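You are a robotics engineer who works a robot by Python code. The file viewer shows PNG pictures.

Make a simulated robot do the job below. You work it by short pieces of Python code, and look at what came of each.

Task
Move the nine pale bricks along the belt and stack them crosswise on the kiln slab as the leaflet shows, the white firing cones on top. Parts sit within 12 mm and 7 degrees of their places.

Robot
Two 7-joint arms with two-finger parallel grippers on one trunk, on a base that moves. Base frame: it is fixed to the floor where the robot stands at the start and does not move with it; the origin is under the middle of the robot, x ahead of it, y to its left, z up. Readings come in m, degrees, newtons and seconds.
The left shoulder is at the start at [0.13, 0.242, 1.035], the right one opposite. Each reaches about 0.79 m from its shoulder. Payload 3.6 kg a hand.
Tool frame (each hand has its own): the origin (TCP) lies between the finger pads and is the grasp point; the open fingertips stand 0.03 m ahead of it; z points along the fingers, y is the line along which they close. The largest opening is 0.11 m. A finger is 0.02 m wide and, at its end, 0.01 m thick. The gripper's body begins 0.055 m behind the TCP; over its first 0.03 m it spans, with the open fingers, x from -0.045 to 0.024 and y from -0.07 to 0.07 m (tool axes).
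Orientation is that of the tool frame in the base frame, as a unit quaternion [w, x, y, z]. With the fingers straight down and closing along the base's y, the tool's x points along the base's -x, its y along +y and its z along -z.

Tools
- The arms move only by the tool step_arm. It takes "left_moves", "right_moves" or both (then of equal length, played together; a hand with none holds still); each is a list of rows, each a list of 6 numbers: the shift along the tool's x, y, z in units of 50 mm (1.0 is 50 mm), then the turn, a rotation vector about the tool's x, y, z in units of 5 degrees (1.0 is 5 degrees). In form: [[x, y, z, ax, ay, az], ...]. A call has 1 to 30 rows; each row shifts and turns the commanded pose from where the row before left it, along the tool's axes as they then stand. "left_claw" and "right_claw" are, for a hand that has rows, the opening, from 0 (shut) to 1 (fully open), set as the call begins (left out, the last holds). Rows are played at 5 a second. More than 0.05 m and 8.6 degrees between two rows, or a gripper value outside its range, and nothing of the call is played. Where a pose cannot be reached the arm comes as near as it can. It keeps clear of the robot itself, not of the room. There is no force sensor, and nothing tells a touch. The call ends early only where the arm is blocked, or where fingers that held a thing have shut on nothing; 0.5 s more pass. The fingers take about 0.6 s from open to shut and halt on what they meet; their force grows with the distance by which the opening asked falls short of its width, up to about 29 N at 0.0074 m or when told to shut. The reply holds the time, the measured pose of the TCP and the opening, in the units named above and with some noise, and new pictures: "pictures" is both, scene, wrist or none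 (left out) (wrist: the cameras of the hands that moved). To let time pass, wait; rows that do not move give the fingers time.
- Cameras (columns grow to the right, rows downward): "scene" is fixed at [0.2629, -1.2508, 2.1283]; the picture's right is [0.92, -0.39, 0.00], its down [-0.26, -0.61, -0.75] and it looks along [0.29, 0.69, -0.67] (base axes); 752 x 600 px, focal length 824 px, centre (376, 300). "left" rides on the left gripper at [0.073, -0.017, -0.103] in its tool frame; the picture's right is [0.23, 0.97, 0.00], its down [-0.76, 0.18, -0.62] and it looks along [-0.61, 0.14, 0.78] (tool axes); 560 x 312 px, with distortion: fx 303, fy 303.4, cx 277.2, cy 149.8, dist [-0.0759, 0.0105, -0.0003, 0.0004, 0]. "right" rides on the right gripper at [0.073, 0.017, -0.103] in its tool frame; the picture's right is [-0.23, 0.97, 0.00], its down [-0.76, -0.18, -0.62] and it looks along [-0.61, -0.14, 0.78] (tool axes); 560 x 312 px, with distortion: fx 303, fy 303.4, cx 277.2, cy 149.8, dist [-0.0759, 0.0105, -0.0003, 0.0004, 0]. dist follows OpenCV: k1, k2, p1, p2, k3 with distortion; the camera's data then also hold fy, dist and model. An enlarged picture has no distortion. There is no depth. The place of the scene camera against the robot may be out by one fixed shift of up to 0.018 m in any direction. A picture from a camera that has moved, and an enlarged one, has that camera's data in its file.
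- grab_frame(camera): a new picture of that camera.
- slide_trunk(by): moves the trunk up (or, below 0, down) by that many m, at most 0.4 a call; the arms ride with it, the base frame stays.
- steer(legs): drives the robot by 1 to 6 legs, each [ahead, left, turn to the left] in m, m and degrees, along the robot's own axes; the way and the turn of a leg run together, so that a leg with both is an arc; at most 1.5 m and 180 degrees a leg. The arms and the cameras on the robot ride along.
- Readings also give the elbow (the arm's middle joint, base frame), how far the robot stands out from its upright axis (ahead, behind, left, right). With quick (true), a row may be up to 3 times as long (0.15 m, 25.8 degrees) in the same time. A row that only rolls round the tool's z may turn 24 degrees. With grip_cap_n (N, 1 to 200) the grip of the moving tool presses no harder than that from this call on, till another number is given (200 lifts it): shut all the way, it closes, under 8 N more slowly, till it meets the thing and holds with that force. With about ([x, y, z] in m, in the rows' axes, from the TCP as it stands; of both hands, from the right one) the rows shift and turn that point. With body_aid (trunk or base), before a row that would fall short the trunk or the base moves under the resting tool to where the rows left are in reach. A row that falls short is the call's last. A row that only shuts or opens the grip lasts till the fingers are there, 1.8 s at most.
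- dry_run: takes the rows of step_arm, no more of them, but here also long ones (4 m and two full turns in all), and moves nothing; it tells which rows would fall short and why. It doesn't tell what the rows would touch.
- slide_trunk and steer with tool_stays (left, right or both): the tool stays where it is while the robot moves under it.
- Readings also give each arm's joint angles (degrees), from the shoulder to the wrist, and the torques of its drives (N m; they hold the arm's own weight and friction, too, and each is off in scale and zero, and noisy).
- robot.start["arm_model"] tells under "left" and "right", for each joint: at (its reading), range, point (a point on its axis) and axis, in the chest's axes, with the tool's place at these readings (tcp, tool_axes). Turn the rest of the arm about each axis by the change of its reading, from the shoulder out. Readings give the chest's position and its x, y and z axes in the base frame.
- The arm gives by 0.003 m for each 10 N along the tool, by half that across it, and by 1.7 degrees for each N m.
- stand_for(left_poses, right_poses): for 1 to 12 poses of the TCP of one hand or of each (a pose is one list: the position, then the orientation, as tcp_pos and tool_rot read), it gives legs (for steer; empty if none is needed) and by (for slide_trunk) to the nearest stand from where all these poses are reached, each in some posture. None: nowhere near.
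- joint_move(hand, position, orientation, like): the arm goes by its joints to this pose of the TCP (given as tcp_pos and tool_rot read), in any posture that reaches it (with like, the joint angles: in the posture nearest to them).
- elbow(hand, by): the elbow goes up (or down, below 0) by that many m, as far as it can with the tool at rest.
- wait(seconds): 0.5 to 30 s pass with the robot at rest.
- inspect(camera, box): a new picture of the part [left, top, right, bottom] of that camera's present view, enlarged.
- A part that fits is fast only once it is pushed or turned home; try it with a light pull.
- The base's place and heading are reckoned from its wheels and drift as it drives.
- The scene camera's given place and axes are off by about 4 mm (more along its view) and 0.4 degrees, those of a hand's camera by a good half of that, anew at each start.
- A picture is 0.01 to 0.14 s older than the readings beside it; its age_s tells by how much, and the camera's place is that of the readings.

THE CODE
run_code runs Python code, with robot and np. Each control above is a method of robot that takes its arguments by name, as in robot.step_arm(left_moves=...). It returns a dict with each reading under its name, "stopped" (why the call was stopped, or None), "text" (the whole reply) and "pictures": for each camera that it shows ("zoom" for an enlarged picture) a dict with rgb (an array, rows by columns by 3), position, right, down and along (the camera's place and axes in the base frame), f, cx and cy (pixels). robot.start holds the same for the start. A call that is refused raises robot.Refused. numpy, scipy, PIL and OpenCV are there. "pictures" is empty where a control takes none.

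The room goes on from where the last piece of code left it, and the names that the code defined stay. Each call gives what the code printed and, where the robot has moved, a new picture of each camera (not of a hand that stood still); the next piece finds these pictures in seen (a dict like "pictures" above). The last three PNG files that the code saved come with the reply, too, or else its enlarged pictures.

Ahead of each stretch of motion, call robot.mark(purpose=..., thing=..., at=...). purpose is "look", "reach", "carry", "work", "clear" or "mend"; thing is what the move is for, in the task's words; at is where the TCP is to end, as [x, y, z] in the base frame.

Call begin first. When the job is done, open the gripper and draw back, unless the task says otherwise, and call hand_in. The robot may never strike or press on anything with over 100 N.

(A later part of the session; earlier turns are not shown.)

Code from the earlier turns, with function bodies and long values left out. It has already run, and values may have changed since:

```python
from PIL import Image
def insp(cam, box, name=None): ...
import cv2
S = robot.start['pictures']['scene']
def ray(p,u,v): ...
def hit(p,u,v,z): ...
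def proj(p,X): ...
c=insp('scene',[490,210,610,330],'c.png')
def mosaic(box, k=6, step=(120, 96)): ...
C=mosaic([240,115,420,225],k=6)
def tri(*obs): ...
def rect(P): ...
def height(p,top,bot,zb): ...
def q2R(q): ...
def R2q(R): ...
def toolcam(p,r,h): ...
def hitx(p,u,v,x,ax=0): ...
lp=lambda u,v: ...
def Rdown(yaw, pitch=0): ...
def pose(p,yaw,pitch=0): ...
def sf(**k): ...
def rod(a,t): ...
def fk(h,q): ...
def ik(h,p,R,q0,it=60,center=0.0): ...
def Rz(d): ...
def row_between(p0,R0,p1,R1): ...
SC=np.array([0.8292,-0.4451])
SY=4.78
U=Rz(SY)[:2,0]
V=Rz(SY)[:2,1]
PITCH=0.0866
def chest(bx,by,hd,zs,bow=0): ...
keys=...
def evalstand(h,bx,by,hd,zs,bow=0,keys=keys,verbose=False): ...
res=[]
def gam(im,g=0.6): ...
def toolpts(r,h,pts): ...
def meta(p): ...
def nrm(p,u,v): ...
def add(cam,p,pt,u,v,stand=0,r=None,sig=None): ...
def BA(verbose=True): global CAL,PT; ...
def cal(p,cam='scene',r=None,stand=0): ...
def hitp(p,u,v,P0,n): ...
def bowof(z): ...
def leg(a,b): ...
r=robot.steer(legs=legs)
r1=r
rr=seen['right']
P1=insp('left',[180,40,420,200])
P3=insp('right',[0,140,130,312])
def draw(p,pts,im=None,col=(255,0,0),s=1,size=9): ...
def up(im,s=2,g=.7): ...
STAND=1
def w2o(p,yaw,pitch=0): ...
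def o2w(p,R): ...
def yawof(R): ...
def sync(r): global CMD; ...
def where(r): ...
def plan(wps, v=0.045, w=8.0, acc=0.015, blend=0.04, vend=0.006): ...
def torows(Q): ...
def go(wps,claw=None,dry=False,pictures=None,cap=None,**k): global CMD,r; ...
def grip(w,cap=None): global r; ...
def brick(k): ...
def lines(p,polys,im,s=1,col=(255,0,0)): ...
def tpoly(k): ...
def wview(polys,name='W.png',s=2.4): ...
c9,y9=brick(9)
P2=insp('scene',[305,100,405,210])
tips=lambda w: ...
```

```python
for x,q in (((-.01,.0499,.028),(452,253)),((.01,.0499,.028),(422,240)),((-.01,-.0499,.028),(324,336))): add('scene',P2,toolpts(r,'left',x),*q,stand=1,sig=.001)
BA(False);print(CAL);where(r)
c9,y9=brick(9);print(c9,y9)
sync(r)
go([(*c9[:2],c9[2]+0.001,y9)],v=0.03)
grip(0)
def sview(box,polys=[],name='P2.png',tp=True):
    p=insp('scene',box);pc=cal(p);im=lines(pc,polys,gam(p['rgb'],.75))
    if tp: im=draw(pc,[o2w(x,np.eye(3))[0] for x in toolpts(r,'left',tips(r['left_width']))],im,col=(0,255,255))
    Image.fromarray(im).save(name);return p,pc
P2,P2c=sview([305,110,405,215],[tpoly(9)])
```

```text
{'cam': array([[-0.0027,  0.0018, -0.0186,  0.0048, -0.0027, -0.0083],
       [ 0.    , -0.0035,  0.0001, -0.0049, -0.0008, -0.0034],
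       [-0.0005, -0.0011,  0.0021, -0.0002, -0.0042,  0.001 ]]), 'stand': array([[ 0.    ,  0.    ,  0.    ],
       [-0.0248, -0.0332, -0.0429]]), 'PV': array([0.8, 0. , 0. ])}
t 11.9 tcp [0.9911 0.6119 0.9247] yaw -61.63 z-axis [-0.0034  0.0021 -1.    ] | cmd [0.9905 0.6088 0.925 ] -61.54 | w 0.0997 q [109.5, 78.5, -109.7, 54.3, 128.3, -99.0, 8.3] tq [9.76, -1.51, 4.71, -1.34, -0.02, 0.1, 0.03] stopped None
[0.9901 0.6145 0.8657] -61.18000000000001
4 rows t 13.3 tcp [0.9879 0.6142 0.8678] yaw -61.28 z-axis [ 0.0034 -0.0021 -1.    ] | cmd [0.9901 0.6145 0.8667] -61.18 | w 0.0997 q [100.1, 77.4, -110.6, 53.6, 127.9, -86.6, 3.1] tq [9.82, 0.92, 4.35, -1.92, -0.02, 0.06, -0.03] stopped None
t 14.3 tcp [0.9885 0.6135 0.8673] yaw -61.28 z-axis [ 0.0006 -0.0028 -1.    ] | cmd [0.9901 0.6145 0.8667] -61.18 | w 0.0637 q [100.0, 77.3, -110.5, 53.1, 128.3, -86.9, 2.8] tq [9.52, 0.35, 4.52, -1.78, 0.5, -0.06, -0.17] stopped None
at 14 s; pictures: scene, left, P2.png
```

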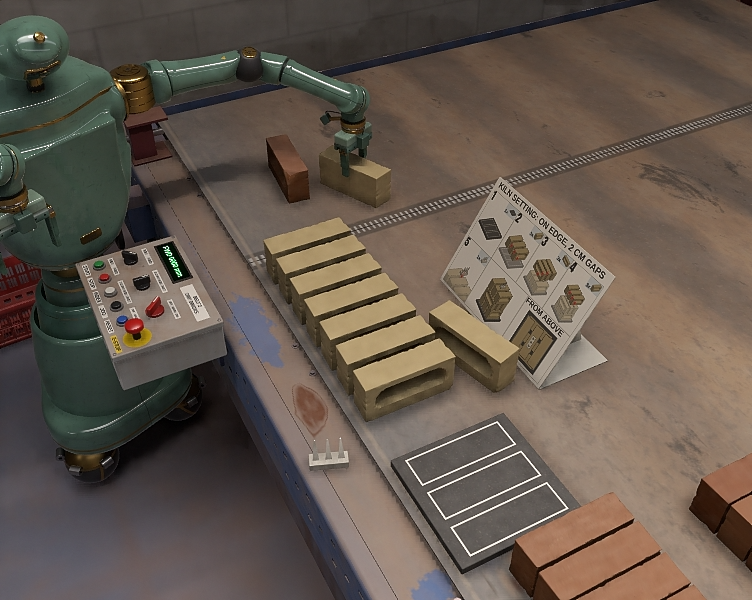

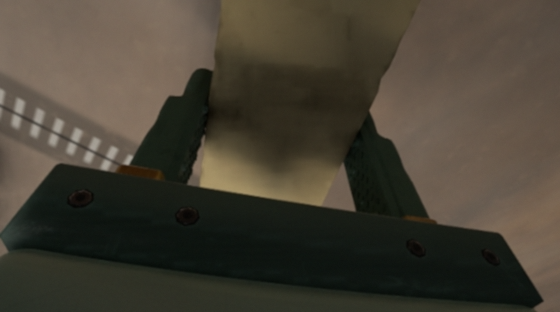

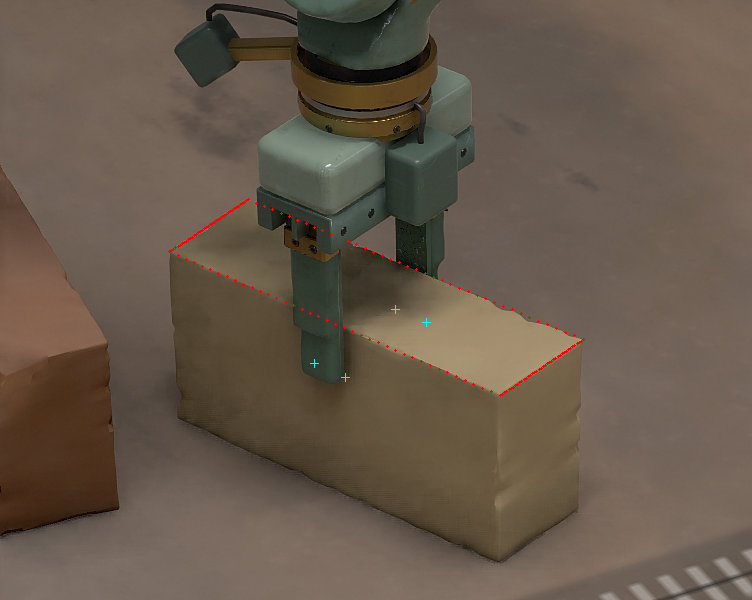

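```python
GR=r
robot.mark(purpose='carry',thing='pale brick (the far one)',at=[0.838,-0.535,0.886])
go([(*c9[:2],c9[2]+0.045,y9)],v=0.02,acc=0.007)
P2,P2c=sview([305,100,405,205],[np.array(tpoly(9))+[0,0,r['left_tcp_pos'][2]-GR['left_tcp_pos'][2]]])
def slab():
    P=np.array([[PT[f'O{k}_{i}'] for i in range(4)] for k in range(3)]);c=P.mean((0,1))
    y=np.mean([[rect(p)[3],rect(p)[4]-90] for p in P]);return c,y,np.linalg.norm(P[0].mean(0)-P[2].mean(0))/2
c,SY,PITCH=slab();SC=c[:2];ZS=c[2];U=Rz(SY)[:2,0];V=Rz(SY)[:2,1];print(c,SY,PITCH)
keys=[]
for k in(1,4,7):
    for z in(.866,0.99):keys.append((f'b{k}',[*brick(k)[0][:2],z],4.3))
b8=brick(8)[0]
keys+=[('b8',[*b8[:2],.866],-71.5),('b8',[*b8[:2],1.02],-71.5),('L1',[*(SC-V*PITCH),.885],4.3),('L1',[*(SC-V*PITCH),1.0],4.3),('L2',[*(SC+U*PITCH),.983],-85.7),('L2',[*(SC+U*PITCH),1.06],-85.7),('L2',[*(SC-U*PITCH),1.06],-85.7),('L3',[*(SC-V*PITCH),1.14],4.3),('L3',[*(SC+V*PITCH),1.14],4.3),('cone',[.581,-.257,.785],-16.5),('coneT',[*SC,1.2],-175.2)]
res=[]
for bx in(0.22,0.25):
 for hd in(-28,-36,-44,-52):
  for by in(-0.18,-0.21,-0.24,-0.27,-0.3,-0.33):
    for zs in(1.15,1.19,1.22,1.25):
        res.append((*evalstand('left',bx,by,hd,zs,bowof(zs),keys),bx,by,hd,zs))
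for x in sorted(res,reverse=True)[:16]:print(x)
```

```text
clock: 15.8
left_tcp_pos: [0.9852, 0.6548, 0.9121]
left_tool_rot: [0.003, 0.489, 0.872, -0.001]
left_width: 0.0
left_joint angles: [105.8, 79.3, -107.1, 55.5, 127.0, -96.3, 8.2]
left_joint torques: [8.5, -1.38, 4.44, -1.71, 0.02, 0.01, -0.01]
left_elbow: [0.7442, 0.8085, 1.1461]
right_tcp_pos: [0.1459, 0.2328, 1.0993]
right_tool_rot: [-0.002, 0.517, 0.856, -0.001]
right_width: 0.11
right_joint angles: [123.7, 58.6, -88.4, 120.7, -113.7, 127.5, -160.8]
right_joint torques: [10.76, -2.57, 6.25, -2.6, 0.14, 0.0, 0.17]
right_elbow: [-0.1337, 0.2494, 1.2177]
left joints allow a turn about the tool's z of: [180.0, -160.0]
trunk travel left (down, up): [-0.263, 0.5]
robot x, y, heading: [0.1854, 0.7051, -62.2]
stands out: [0.465, 0.317, 0.745, 0.557]
chest position: [0.2138, 0.6483, 1.1496]
chest axes: [[0.4578, -0.87, -0.1832], [0.885, 0.4657, 0.0002], [0.0852, -0.1622, 0.9831]]
stopped in row 5 (left hand): the held thing left the tool; the commanded pose is now the measured one
Traceback (most recent call last):
  File "code26", line 4, in <module>
    go([(*c9[:2],c9[2]+0.045,y9)],v=0.02,acc=0.007)
    ~~^^^^^^^^^^^^^^^^^^^^^^^^^^^^^^^^^^^^^^^^^^^^^
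  File "code24", line 55, in go
    if r['stopped']: print(r['text']);raise RuntimeError('stopped')
                                      ^^^^^^^^^^^^^^^^^^^^^^^^^^^^^
RuntimeError: stopped
at 16 s; pictures: scene, left
```

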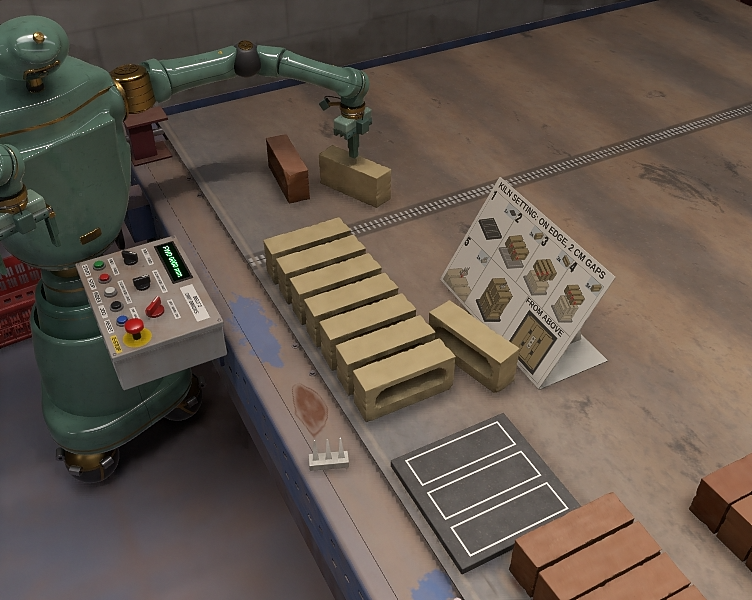

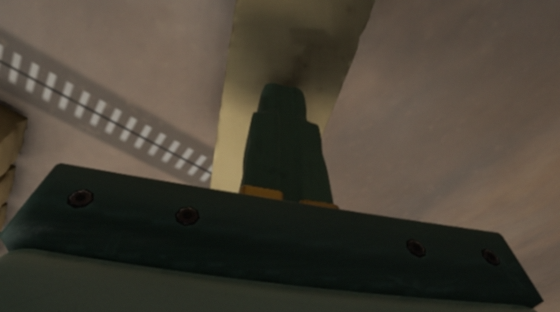

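```python
sync(r)
P2,P2c=sview([305,125,405,215],[tpoly(9)])
C2=mosaic([240,115,420,225],k=6)
Image.fromarray(gam(np.vstack([C['rgb'][100:620,400:1000],C2['rgb'][100:620,400:1000]]))).save('C.png')
print(GR['text'])
W1,W1c=wview([tpoly(9)])
```

```text
clock: 14.3
left_tcp_pos: [0.9854, 0.6552, 0.8673]
left_tool_rot: [0.001, 0.491, 0.871, -0.001]
left_width: 0.0637
left_joint angles: [100.0, 77.3, -110.5, 53.1, 128.3, -86.9, 2.8]
left_joint torques: [9.52, 0.35, 4.52, -1.78, 0.5, -0.06, -0.17]
left_elbow: [0.7459, 0.7957, 1.1355]
right_tcp_pos: [0.1481, 0.2328, 1.0999]
right_tool_rot: [-0.002, 0.517, 0.856, -0.001]
right_width: 0.11
right_joint angles: [123.7, 58.5, -88.4, 120.7, -113.7, 127.5, -160.8]
right_joint torques: [10.58, -2.77, 6.2, -2.46, 0.14, 0.07, 0.16]
right_elbow: [-0.1337, 0.2494, 1.2177]
left joints allow a turn about the tool's z of: [170.0, -170.0]
trunk travel left (down, up): [-0.262, 0.501]
robot x, y, heading: [0.1854, 0.7051, -62.2]
stands out: [0.465, 0.317, 0.745, 0.556]
chest position: [0.2134, 0.6481, 1.1493]
chest axes: [[0.4577, -0.8699, -0.1837], [0.8849, 0.4657, -0.0005], [0.0859, -0.1623, 0.983]]
at 16 s; pictures: P2.png, C.png, W.png
```

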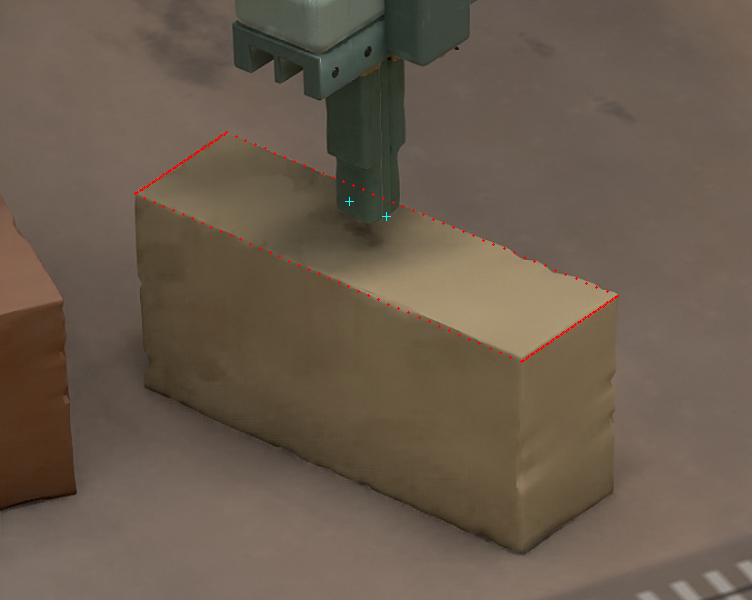

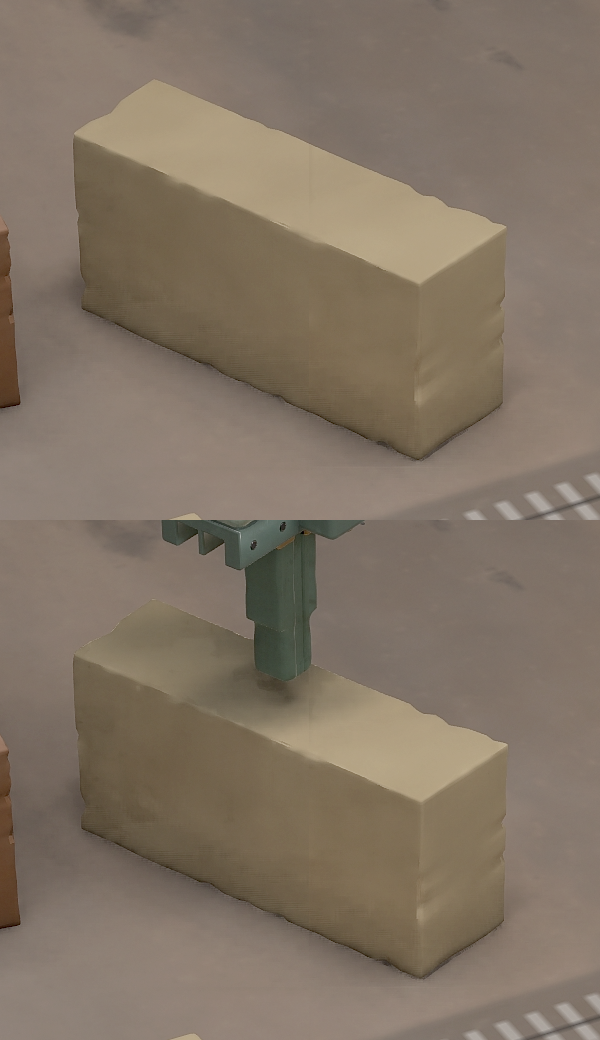

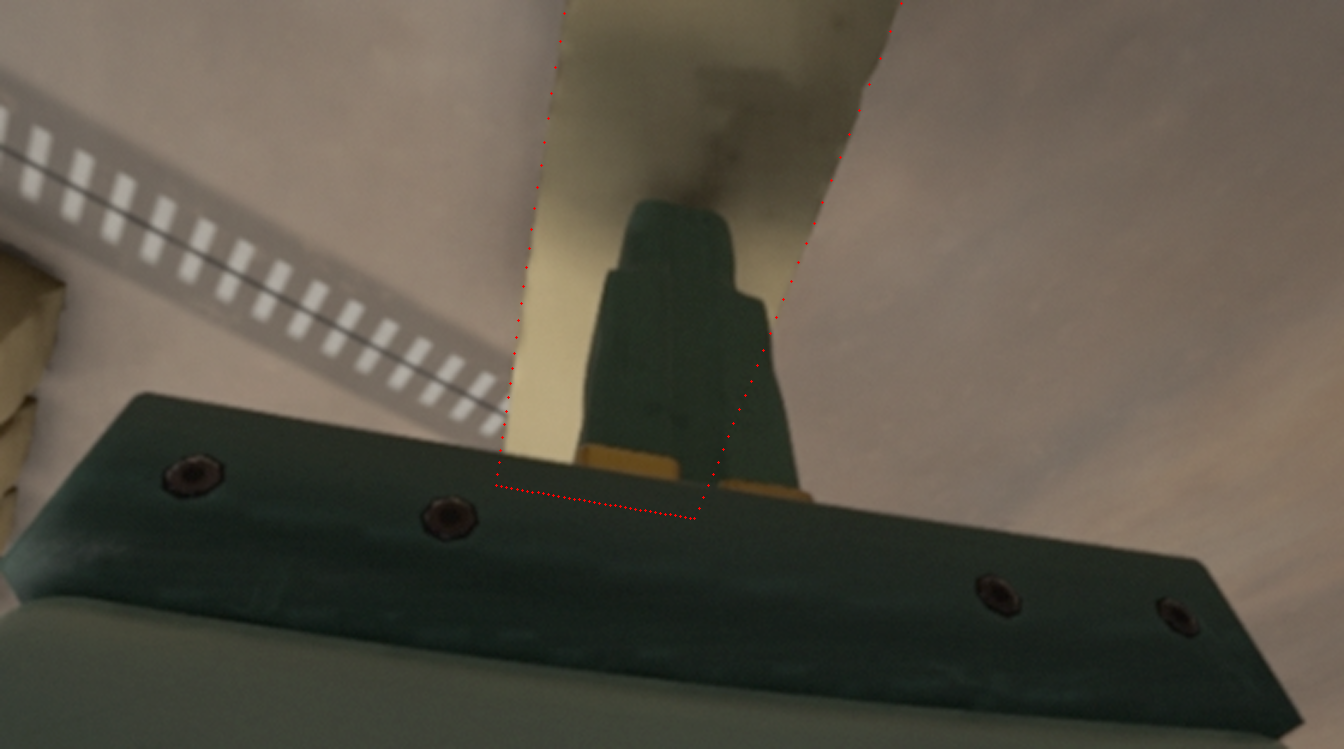

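```python
robot.mark(purpose='mend',thing='pale brick (the far one)',at=[float(x) for x in w2o(c9-[0,0,.035],y9)[0]])
grip(0.092)
go([(*c9[:2],c9[2]-0.035,y9)],v=0.03);T0=r
r=robot.step_arm(left_moves=[[0]*6]*3,left_claw=0.0,grip_cap_n=200);where(r);GR=r
Pa,_=sview([305,110,405,215],[tpoly(9)],'Pa.png')
robot.mark(purpose='carry',thing='pale brick (the far one)',at=[0.838,-0.535,0.85])
go([(*c9[:2],c9[2]-0.015,y9)],v=0.008,acc=0.004,vend=0.003)
Pb,_=sview([305,110,405,215],[tpoly(9)],'Pb.png')
def jac(r):
    Rc=np.array(r['chest axes']).T;J=fk('left',np.radians(r['left_joint angles']))[2];return np.vstack([Rc@J[:3],Rc@J[3:]])
dt=np.array(r['left_joint torques'])-T0['left_joint torques'];jz=jac(r)[2];print(dt,jz,dt@jz/(jz@jz))
```

```text
t 16.8 tcp [0.9884 0.6133 0.9116] yaw -61.02 z-axis [-0.0004 -0.0045 -1.    ] | cmd [0.9883 0.6131 0.9121] -61.02 | w 0.0925 q [105.7, 79.3, -107.0, 55.5, 127.0, -96.5, 8.2] tq [9.47, -0.93, 4.95, -1.26, -0.05, 0.0, -0.05] stopped None
5 rows t 18.2 tcp [0.991  0.6168 0.83  ] yaw -61.12 z-axis [ 0.0006 -0.0028 -1.    ] | cmd [0.9901 0.6145 0.8307] -61.18 | w 0.0925 q [90.8, 73.9, -107.7, 47.3, 130.4, -81.0, -2.8] tq [10.24, 3.59, 3.68, -2.34, -0.06, 0.09, -0.02] stopped None
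t 19.4 tcp [0.9896 0.6145 0.831 ] yaw -61.12 z-axis [ 0.0017 -0.0011 -1.    ] | cmd [0.9901 0.6145 0.8307] -61.18 | w 0.0637 q [90.9, 74.1, -107.7, 47.9, 130.0, -80.9, -2.3] tq [9.67, 4.07, 3.18, -4.49, -0.66, 0.69, -0.1] stopped None
5 rows t 21.6 tcp [0.9912 0.6134 0.85  ] yaw -61.12 z-axis [ 0.0011  0.0017 -1.    ] | cmd [0.9901 0.6145 0.8507] -61.18 | w 0.0637 q [94.4, 76.4, -106.5, 51.5, 127.8, -84.9, 1.3] tq [16.93, 3.1, 9.3, -3.86, 0.11, 0.09, -0.06] stopped None
[ 6.69 -0.49  5.62 -1.52  0.17  0.   -0.04] [ 0.3319  0.0476  0.2183 -0.0716  0.0001  0.     -0.    ] 21.38372182139132
at 22 s; pictures: scene, left, Pa.png, Pb.png
```

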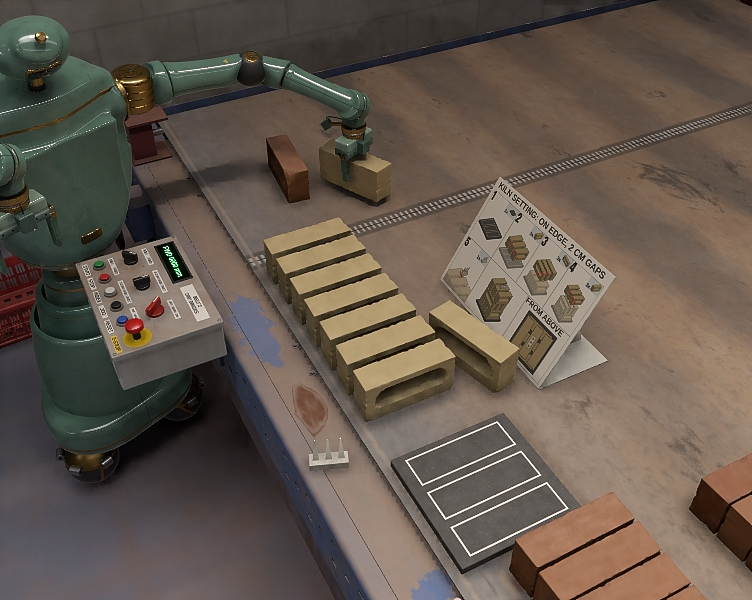

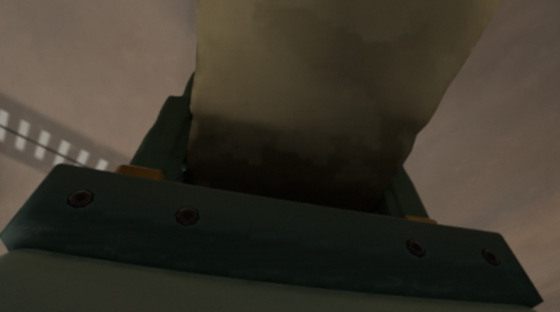

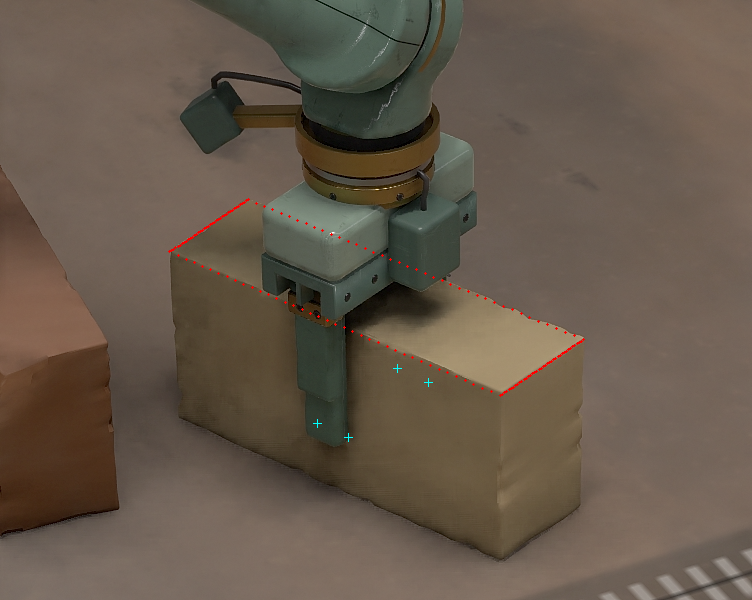

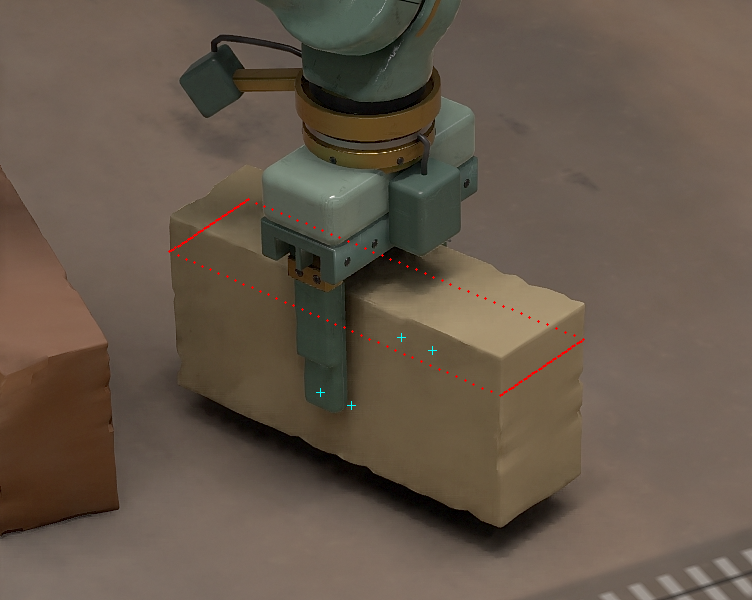

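```python
Za=insp('scene',[370,160,400,205])
r=robot.wait(seconds=3);where(r)
Zb=insp('scene',[370,160,400,205])
def shift(a,b,box):
    l,t,rr,bb=box;ga=cv2.cvtColor(a,cv2.COLOR_RGB2GRAY);gb=cv2.cvtColor(b,cv2.COLOR_RGB2GRAY)
    m=cv2.matchTemplate(gb,ga[t:bb,l:rr],cv2.TM_CCOEFF_NORMED);_,mx,_,(u,v)=cv2.minMaxLoc(m);return u-l,v-t,round(mx,3)
print(shift(Za['rgb'],Zb['rgb'],[200,80,500,300]),'px per mm',Za['f']/2370)
Image.fromarray(np.hstack([Za['rgb'],Zb['rgb']])[::2,::2]).save('Z.png')
def slab():
    P=np.array([[PT[f'O{k}_{i}'] for i in range(4)] for k in range(3)]);c=P.mean((0,1))
    y=np.mean([[rect(p)[3],rect(p)[4]-90] for p in P]);return c,y,np.linalg.norm(P[0].mean(0)-P[2].mean(0))/2
c,SY,PITCH=slab();SC=c[:2];ZS=c[2];U=Rz(SY)[:2,0];V=Rz(SY)[:2,1];print(c,SY,PITCH)
keys=[]
for k in(1,4,7):
    for z in(.83,0.96):keys.append((f'b{k}',[*brick(k)[0][:2],z],4.3))
b8=brick(8)[0]
keys+=[('b8',[*b8[:2],.83],-71.5),('b8',[*b8[:2],1.0],-71.5),('L1',[*(SC-V*PITCH),.85],4.3),('L1',[*(SC-V*PITCH),.98],4.3),('L2',[*(SC+U*PITCH),.948],-85.7),('L2',[*(SC+U*PITCH),1.06],-85.7),('L2',[*(SC-U*PITCH),1.06],-85.7),('L3',[*(SC-V*PITCH),1.14],4.3),('L3',[*(SC+V*PITCH),1.14],4.3),('cone',[.581,-.257,.785],-16.5),('coneT',[*SC,1.2],-175.2)]
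res=[]
for bx in(0.22,0.25):
 for hd in(-28,-36,-44,-52):
  for by in(-0.18,-0.21,-0.24,-0.27,-0.3,-0.33):
    for zs in(1.15,1.19,1.22,1.25):
        res.append((*evalstand('left',bx,by,hd,zs,bowof(zs),keys),bx,by,hd,zs))
for x in sorted(res,reverse=True)[:16]:print(x)
```

```text
t 24.6 tcp [0.9909 0.6138 0.8499] yaw -61.12 z-axis [ 0.0011  0.0017 -1.    ] | cmd [0.9901 0.6145 0.8507] -61.18 | w 0.0637 q [94.4, 76.5, -106.5, 51.7, 127.8, -84.9, 1.4] tq [17.44, 3.11, 9.11, -3.82, 0.04, 0.01, -0.03] stopped None
(-1, -1, 0.997) px per mm 4.6370886075949365
[ 0.8322 -0.4481  0.7877] 4.271666666666667 0.08604716374177859
(np.float64(14.6), 'b7', 0.25, -0.27, -44, 1.25)
(np.float64(14.4), 'coneT', 0.25, -0.24, -44, 1.22)
(np.float64(12.1), 'cone', 0.25, -0.27, -44, 1.22)
(np.float64(10.4), 'coneT', 0.22, -0.24, -44, 1.19)
(np.float64(10.1), 'coneT', 0.25, -0.21, -44, 1.19)
(np.float64(10.1), 'b4', 0.22, -0.24, -52, 1.22)
(np.float64(9.3), 'coneT', 0.25, -0.27, -36, 1.19)
(np.float64(8.9), 'coneT', 0.22, -0.21, -52, 1.19)
(np.float64(8.2), 'cone', 0.22, -0.27, -44, 1.19)
(np.float64(8.1), 'coneT', 0.25, -0.24, -44, 1.19)
(np.float64(8.0), 'b7', 0.25, -0.24, -52, 1.25)
(np.float64(7.0), 'cone', 0.25, -0.3, -36, 1.19)
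(np.float64(6.5), 'cone', 0.22, -0.24, -52, 1.19)
(np.float64(5.2), 'cone', 0.25, -0.27, -44, 1.19)
(np.float64(4.8), 'b4', 0.25, -0.24, -52, 1.22)
(np.float64(3.7), 'b7', 0.25, -0.21, -52, 1.22)
at 25 s; pictures: scene, Z.png
```

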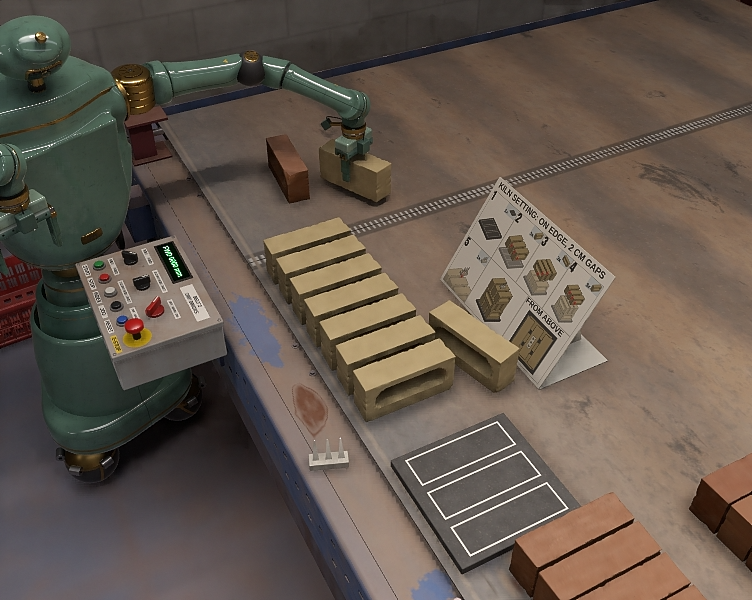

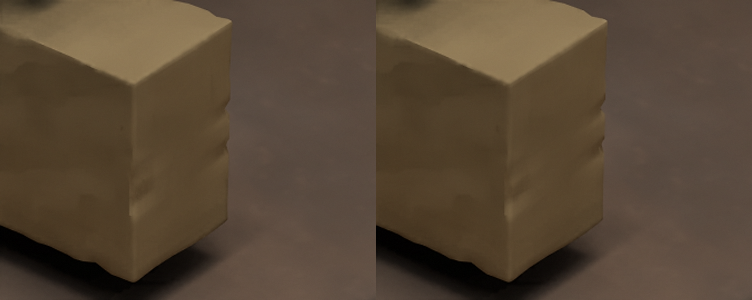

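```python
HOLD=robot.grab_frame(camera='left')['pictures']['left']
r=robot.slide_trunk(by=0.08);print(r['text']);sync(r)
def basew(r):
    b=r['robot x, y, heading'];p,R=o2w([b[0],b[1],0],Rz(b[2]));return [p[0],p[1],np.degrees(np.arctan2(R[1,0],R[0,0]))]
bw=basew(r);print(bw)
tp=np.array(bw[:2])+Rz(bw[2])[:2,:2]@[0.52,0.38]
if not r['stopped']:
    go([(*c9[:2],0.995,y9),(*tp,1.0,-175.7+44+bw[2])],v=0.03,w=7,acc=0.005,vend=0.003,blend=0.05)
    Image.fromarray(np.vstack([HOLD['rgb'],robot.grab_frame(camera='left')['pictures']['left']['rgb']])).save('H.png')
```

```text
clock: 26.1
left_tcp_pos: [0.9875, 0.6554, 0.9288]
left_tool_rot: [-0.003, 0.491, 0.871, 0.0]
left_width: 0.0637
left_joint angles: [60.7, 67.6, -51.8, 41.6, 109.0, -100.7, 4.8]
left_joint torques: [19.55, 15.74, 7.4, 1.93, 0.13, -0.15, 0.01]
left_elbow: [0.7307, 0.7843, 1.1643]
right_tcp_pos: [0.149, 0.2312, 1.1782]
right_tool_rot: [-0.003, 0.517, 0.856, -0.001]
right_width: 0.11
right_joint angles: [122.0, 56.0, -93.8, 115.2, -112.5, 123.8, -162.7]
right_joint torques: [11.72, -2.36, 6.86, -2.38, 0.19, 0.11, 0.12]
right_elbow: [-0.1378, 0.2656, 1.311]
trunk travel left (down, up): [-0.343, 0.42]
robot x, y, heading: [0.1854, 0.705, -62.2]
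stands out: [0.466, 0.317, 0.747, 0.547]
chest position: [0.2054, 0.6705, 1.2289]
chest axes: [[0.4625, -0.8793, -0.1142], [0.8849, 0.4657, -0.0024], [0.0553, -0.1, 0.9935]]
[np.float64(0.19135434868969722), np.float64(0.6975086038923763), np.float64(-64.6562724537499)]
27 rows t 32.7 tcp [0.7564 0.392  1.0047] yaw 163.76 z-axis [-0.0003 -0.002  -1.    ] | cmd [0.7574 0.3902 1.    ] 163.64 | w 0.0637 q [67.0, 52.7, -51.4, 85.7, 116.9, -128.1, -60.9] tq [25.56, 6.34, 12.28, 3.46, -0.09, 0.02, 0.03] stopped None
at 33 s; pictures: scene, right, left, H.png
```

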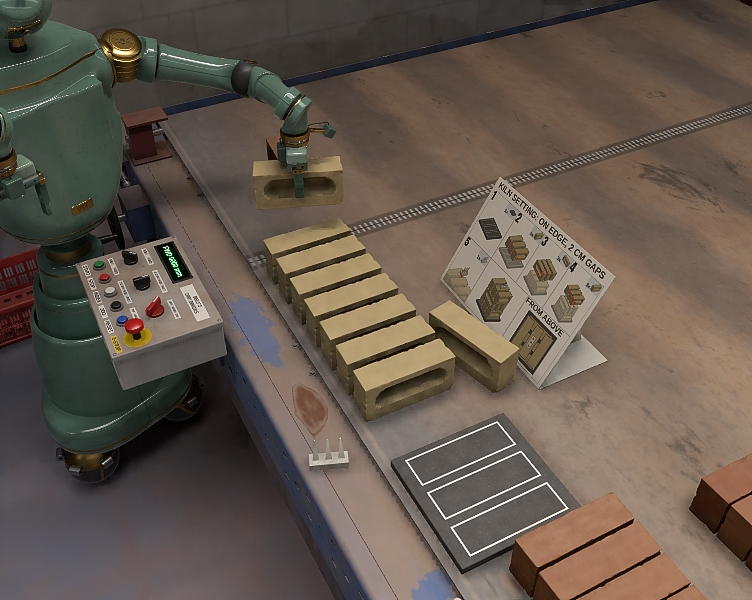

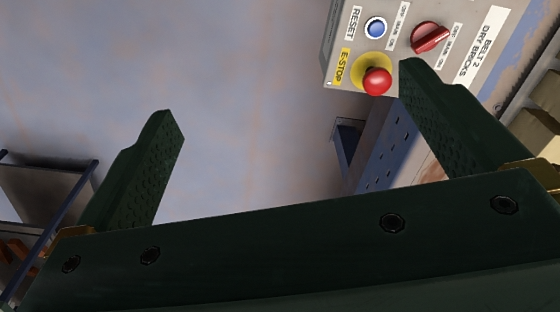

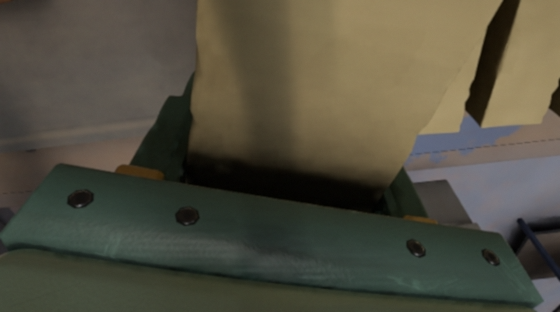

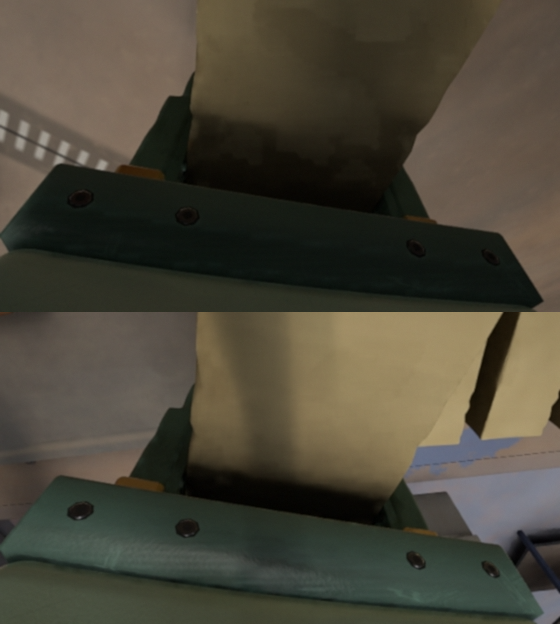

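```python
way=[bw,[-0.02,0.63,-60],[-0.01,0.05,-46]]
legs=[leg(a,b) for a,b in zip(way,way[1:])];print(legs)
r=robot.steer(legs=legs);print(r['text']);sync(r);print(basew(r));r2=r
u,v=proj(cal(S),o2w(*CMD)[0])[0]
P2,P2c=sview([int(u-70),int(v-60),int(u+70),int(v+52)]);print(proj(P2c,[o2w(x,np.eye(3))[0] for x in toolpts(r,'left',tips(r['left_width']))]))
```

```text
[[-0.03837795071489366, -0.21859164561180813, 4.6562724537499065], [0.47039608155971, -0.3419163120105714, 14.0]]
clock: 40.7
left_tcp_pos: [0.648, -0.0449, 1.0023]
left_tool_rot: [0.001, 0.999, 0.04, 0.0]
left_width: 0.0637
left_joint angles: [67.0, 52.7, -51.4, 85.6, 116.9, -128.1, -60.9]
left_joint torques: [26.08, 5.79, 11.82, 3.37, 0.02, -0.03, -0.04]
left_elbow: [0.5162, 0.212, 1.14]
right_tcp_pos: [0.1241, -0.4211, 1.1795]
right_tool_rot: [-0.001, 0.373, 0.928, 0.0]
right_width: 0.11
right_joint angles: [122.1, 56.1, -93.7, 115.4, -112.5, 123.8, -162.6]
right_joint torques: [11.27, -2.95, 6.51, -2.54, 0.13, 0.07, 0.11]
right_elbow: [-0.1567, -0.4739, 1.3108]
trunk travel left (down, up): [-0.343, 0.42]
robot x, y, heading: [0.0106, 0.0403, -43.8]
stands out: [0.579, 0.276, 0.552, 0.549]
chest position: [0.0383, 0.0112, 1.2294]
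chest axes: [[0.7162, -0.6885, -0.114], [0.6929, 0.721, -0.0011], [0.083, -0.0782, 0.9935]]
[np.float64(-0.011772037704838503), np.float64(0.040910704756004196), np.float64(-46.25627245374991)]
[[328.0173 334.2005]
 [390.4259 438.0474]
 [376.6829 319.261 ]
 [440.125  422.3131]]
at 41 s; pictures: scene, right, left, P2.png
```

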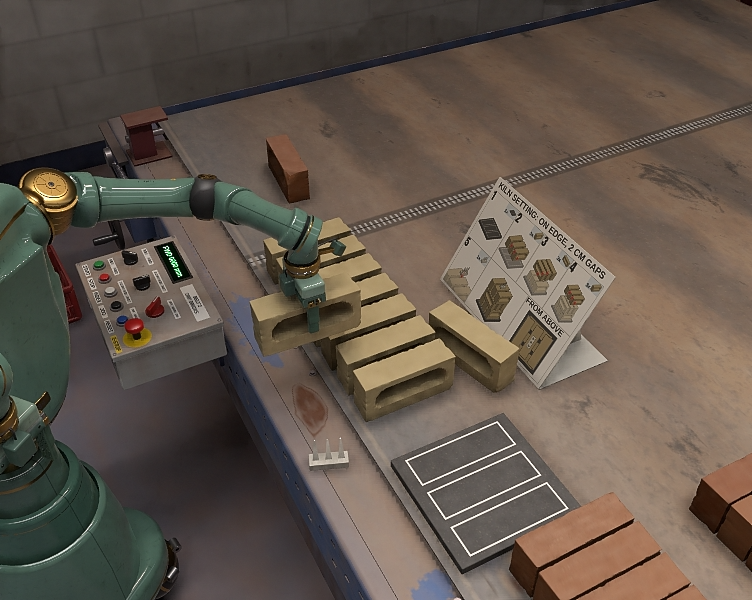

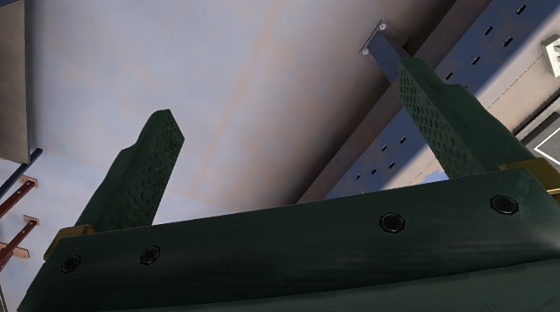

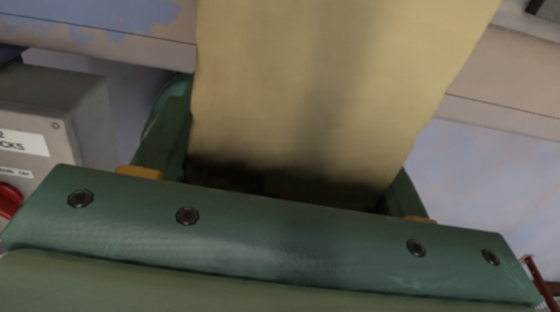

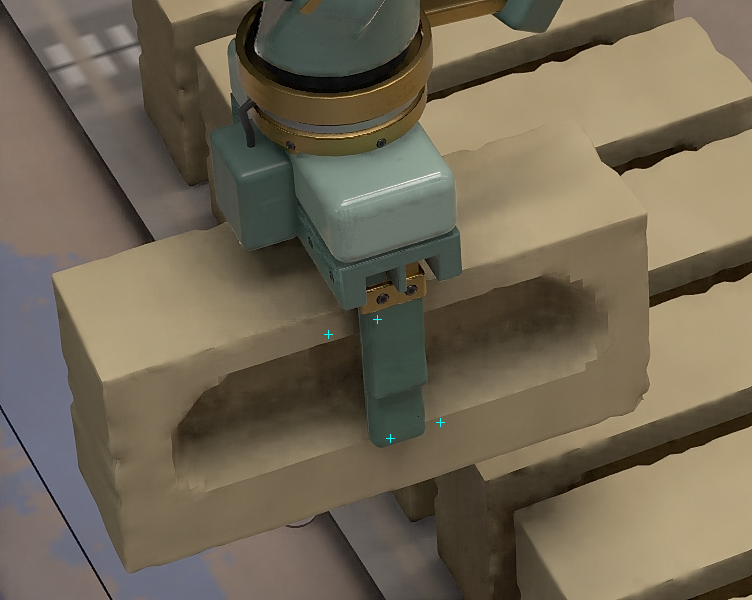

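```python
rr=seen['right'];rk=[hit(rr,*q,0) for q in((38,150),(30,183),(28,220),(22,253))];print(rk)
zt=r['left_tcp_pos'][2]+0.035
c,a,b,y1,y2=rect([hit(P2c,*q,zt) for q in((104,381),(648,214),(574,123),(52,273))]);print(c,a,b,y1,y2)
dth=(y1+180-yawof(q2R(r['left_tool_rot']))+180)%360-180
b0=np.array(r['robot x, y, heading']);bw=[*(c[:2]+Rz(dth)[:2,:2]@(b0[:2]-r['left_tcp_pos'][:2])),b0[2]+dth];print(dth,bw)
assert min(np.linalg.norm(x[:2]-[0.25,-0.26]) for x in rk)>0.8 and abs(dth)<5
r=robot.steer(legs=[leg(bw,[0.25,-0.255,-43])]);print(r['text']);sync(r);r2=r
```

```text
[array([-0.5041, -1.9598,  0.    ]), array([-0.5221, -2.2877,  0.    ]), array([-0.5046, -2.72  ,  0.    ]), array([-0.5193, -3.2451, -0.    ])]
[ 0.6142 -0.0643  1.0373] 0.2107 0.0619 1.86 92.83
-2.725796416356957 [np.float64(-0.018466087571783474), np.float64(0.051123240093806976), np.float64(-46.525796416356954)]
clock: 46.2
left_tcp_pos: [0.9288, -0.2961, 1.0035]
left_tool_rot: [0.001, 0.998, 0.069, 0.001]
left_width: 0.0637
left_joint angles: [67.0, 52.7, -51.4, 85.6, 116.9, -128.1, -60.9]
left_joint torques: [25.38, 6.47, 12.11, 3.55, -0.06, 0.01, 0.01]
left_elbow: [0.7822, -0.0527, 1.143]
right_tcp_pos: [0.4294, -0.7032, 1.18]
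right_tool_rot: [0.0, 0.346, 0.938, 0.0]
right_width: 0.11
right_joint angles: [122.1, 56.1, -93.7, 115.4, -112.5, 123.8, -162.6]
right_joint torques: [11.2, -2.53, 6.5, -2.49, 0.1, 0.02, 0.17]
right_elbow: [0.151, -0.7749, 1.3123]
trunk travel left (down, up): [-0.343, 0.42]
robot x, y, heading: [0.2841, -0.2503, -40.6]
stands out: [0.578, 0.319, 0.552, 0.549]
chest position: [0.3179, -0.2772, 1.2302]
chest axes: [[0.755, -0.6458, -0.1133], [0.6499, 0.76, -0.0012], [0.0868, -0.0728, 0.9936]]
at 46 s; pictures: scene, right, left
```

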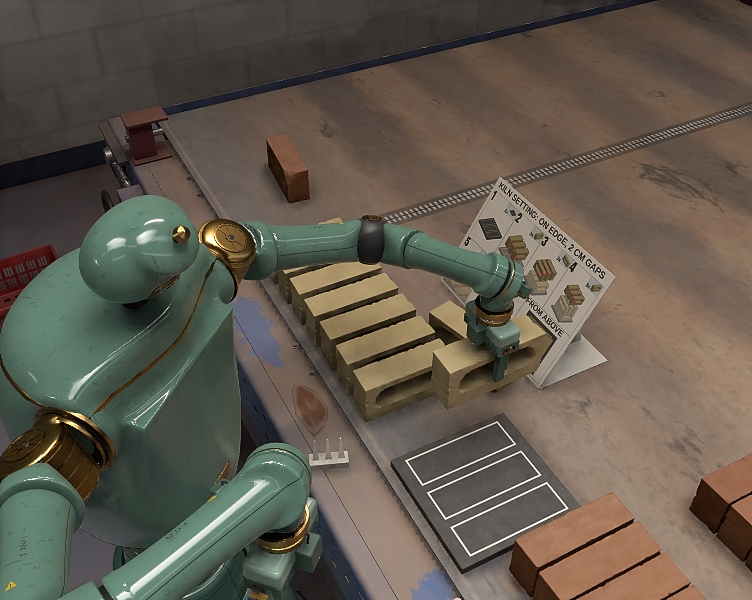

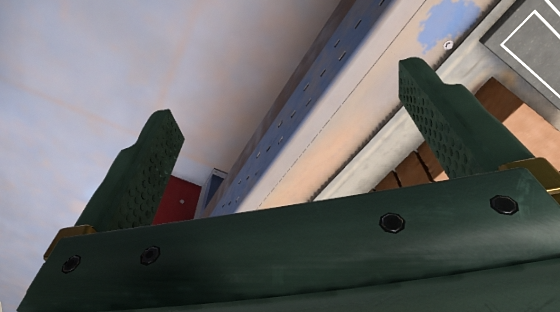

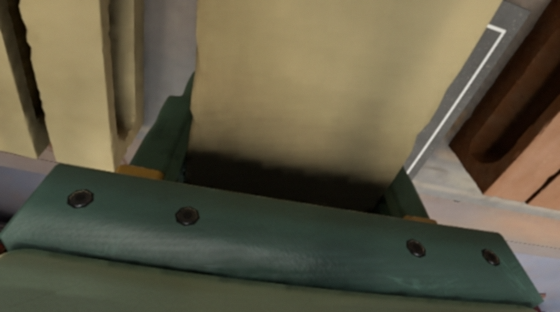

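```python
Q1=insp('left',[400,0,560,200]);Q2=insp('left',[0,90,160,190]);Q3=insp('right',[430,0,560,90])
Image.fromarray(np.vstack([up(Q1['rgb']),up(Q2['rgb'])])).save('Q1.png');Image.fromarray(up(Q3['rgb'])).save('Q3.png')
P2,P2c=sview([425,300,565,412],tp=False)
Image.fromarray(up(P2['rgb'])).save('P2.png')
```

```text
at 46 s; pictures: Q1.png, Q3.png, P2.png
```

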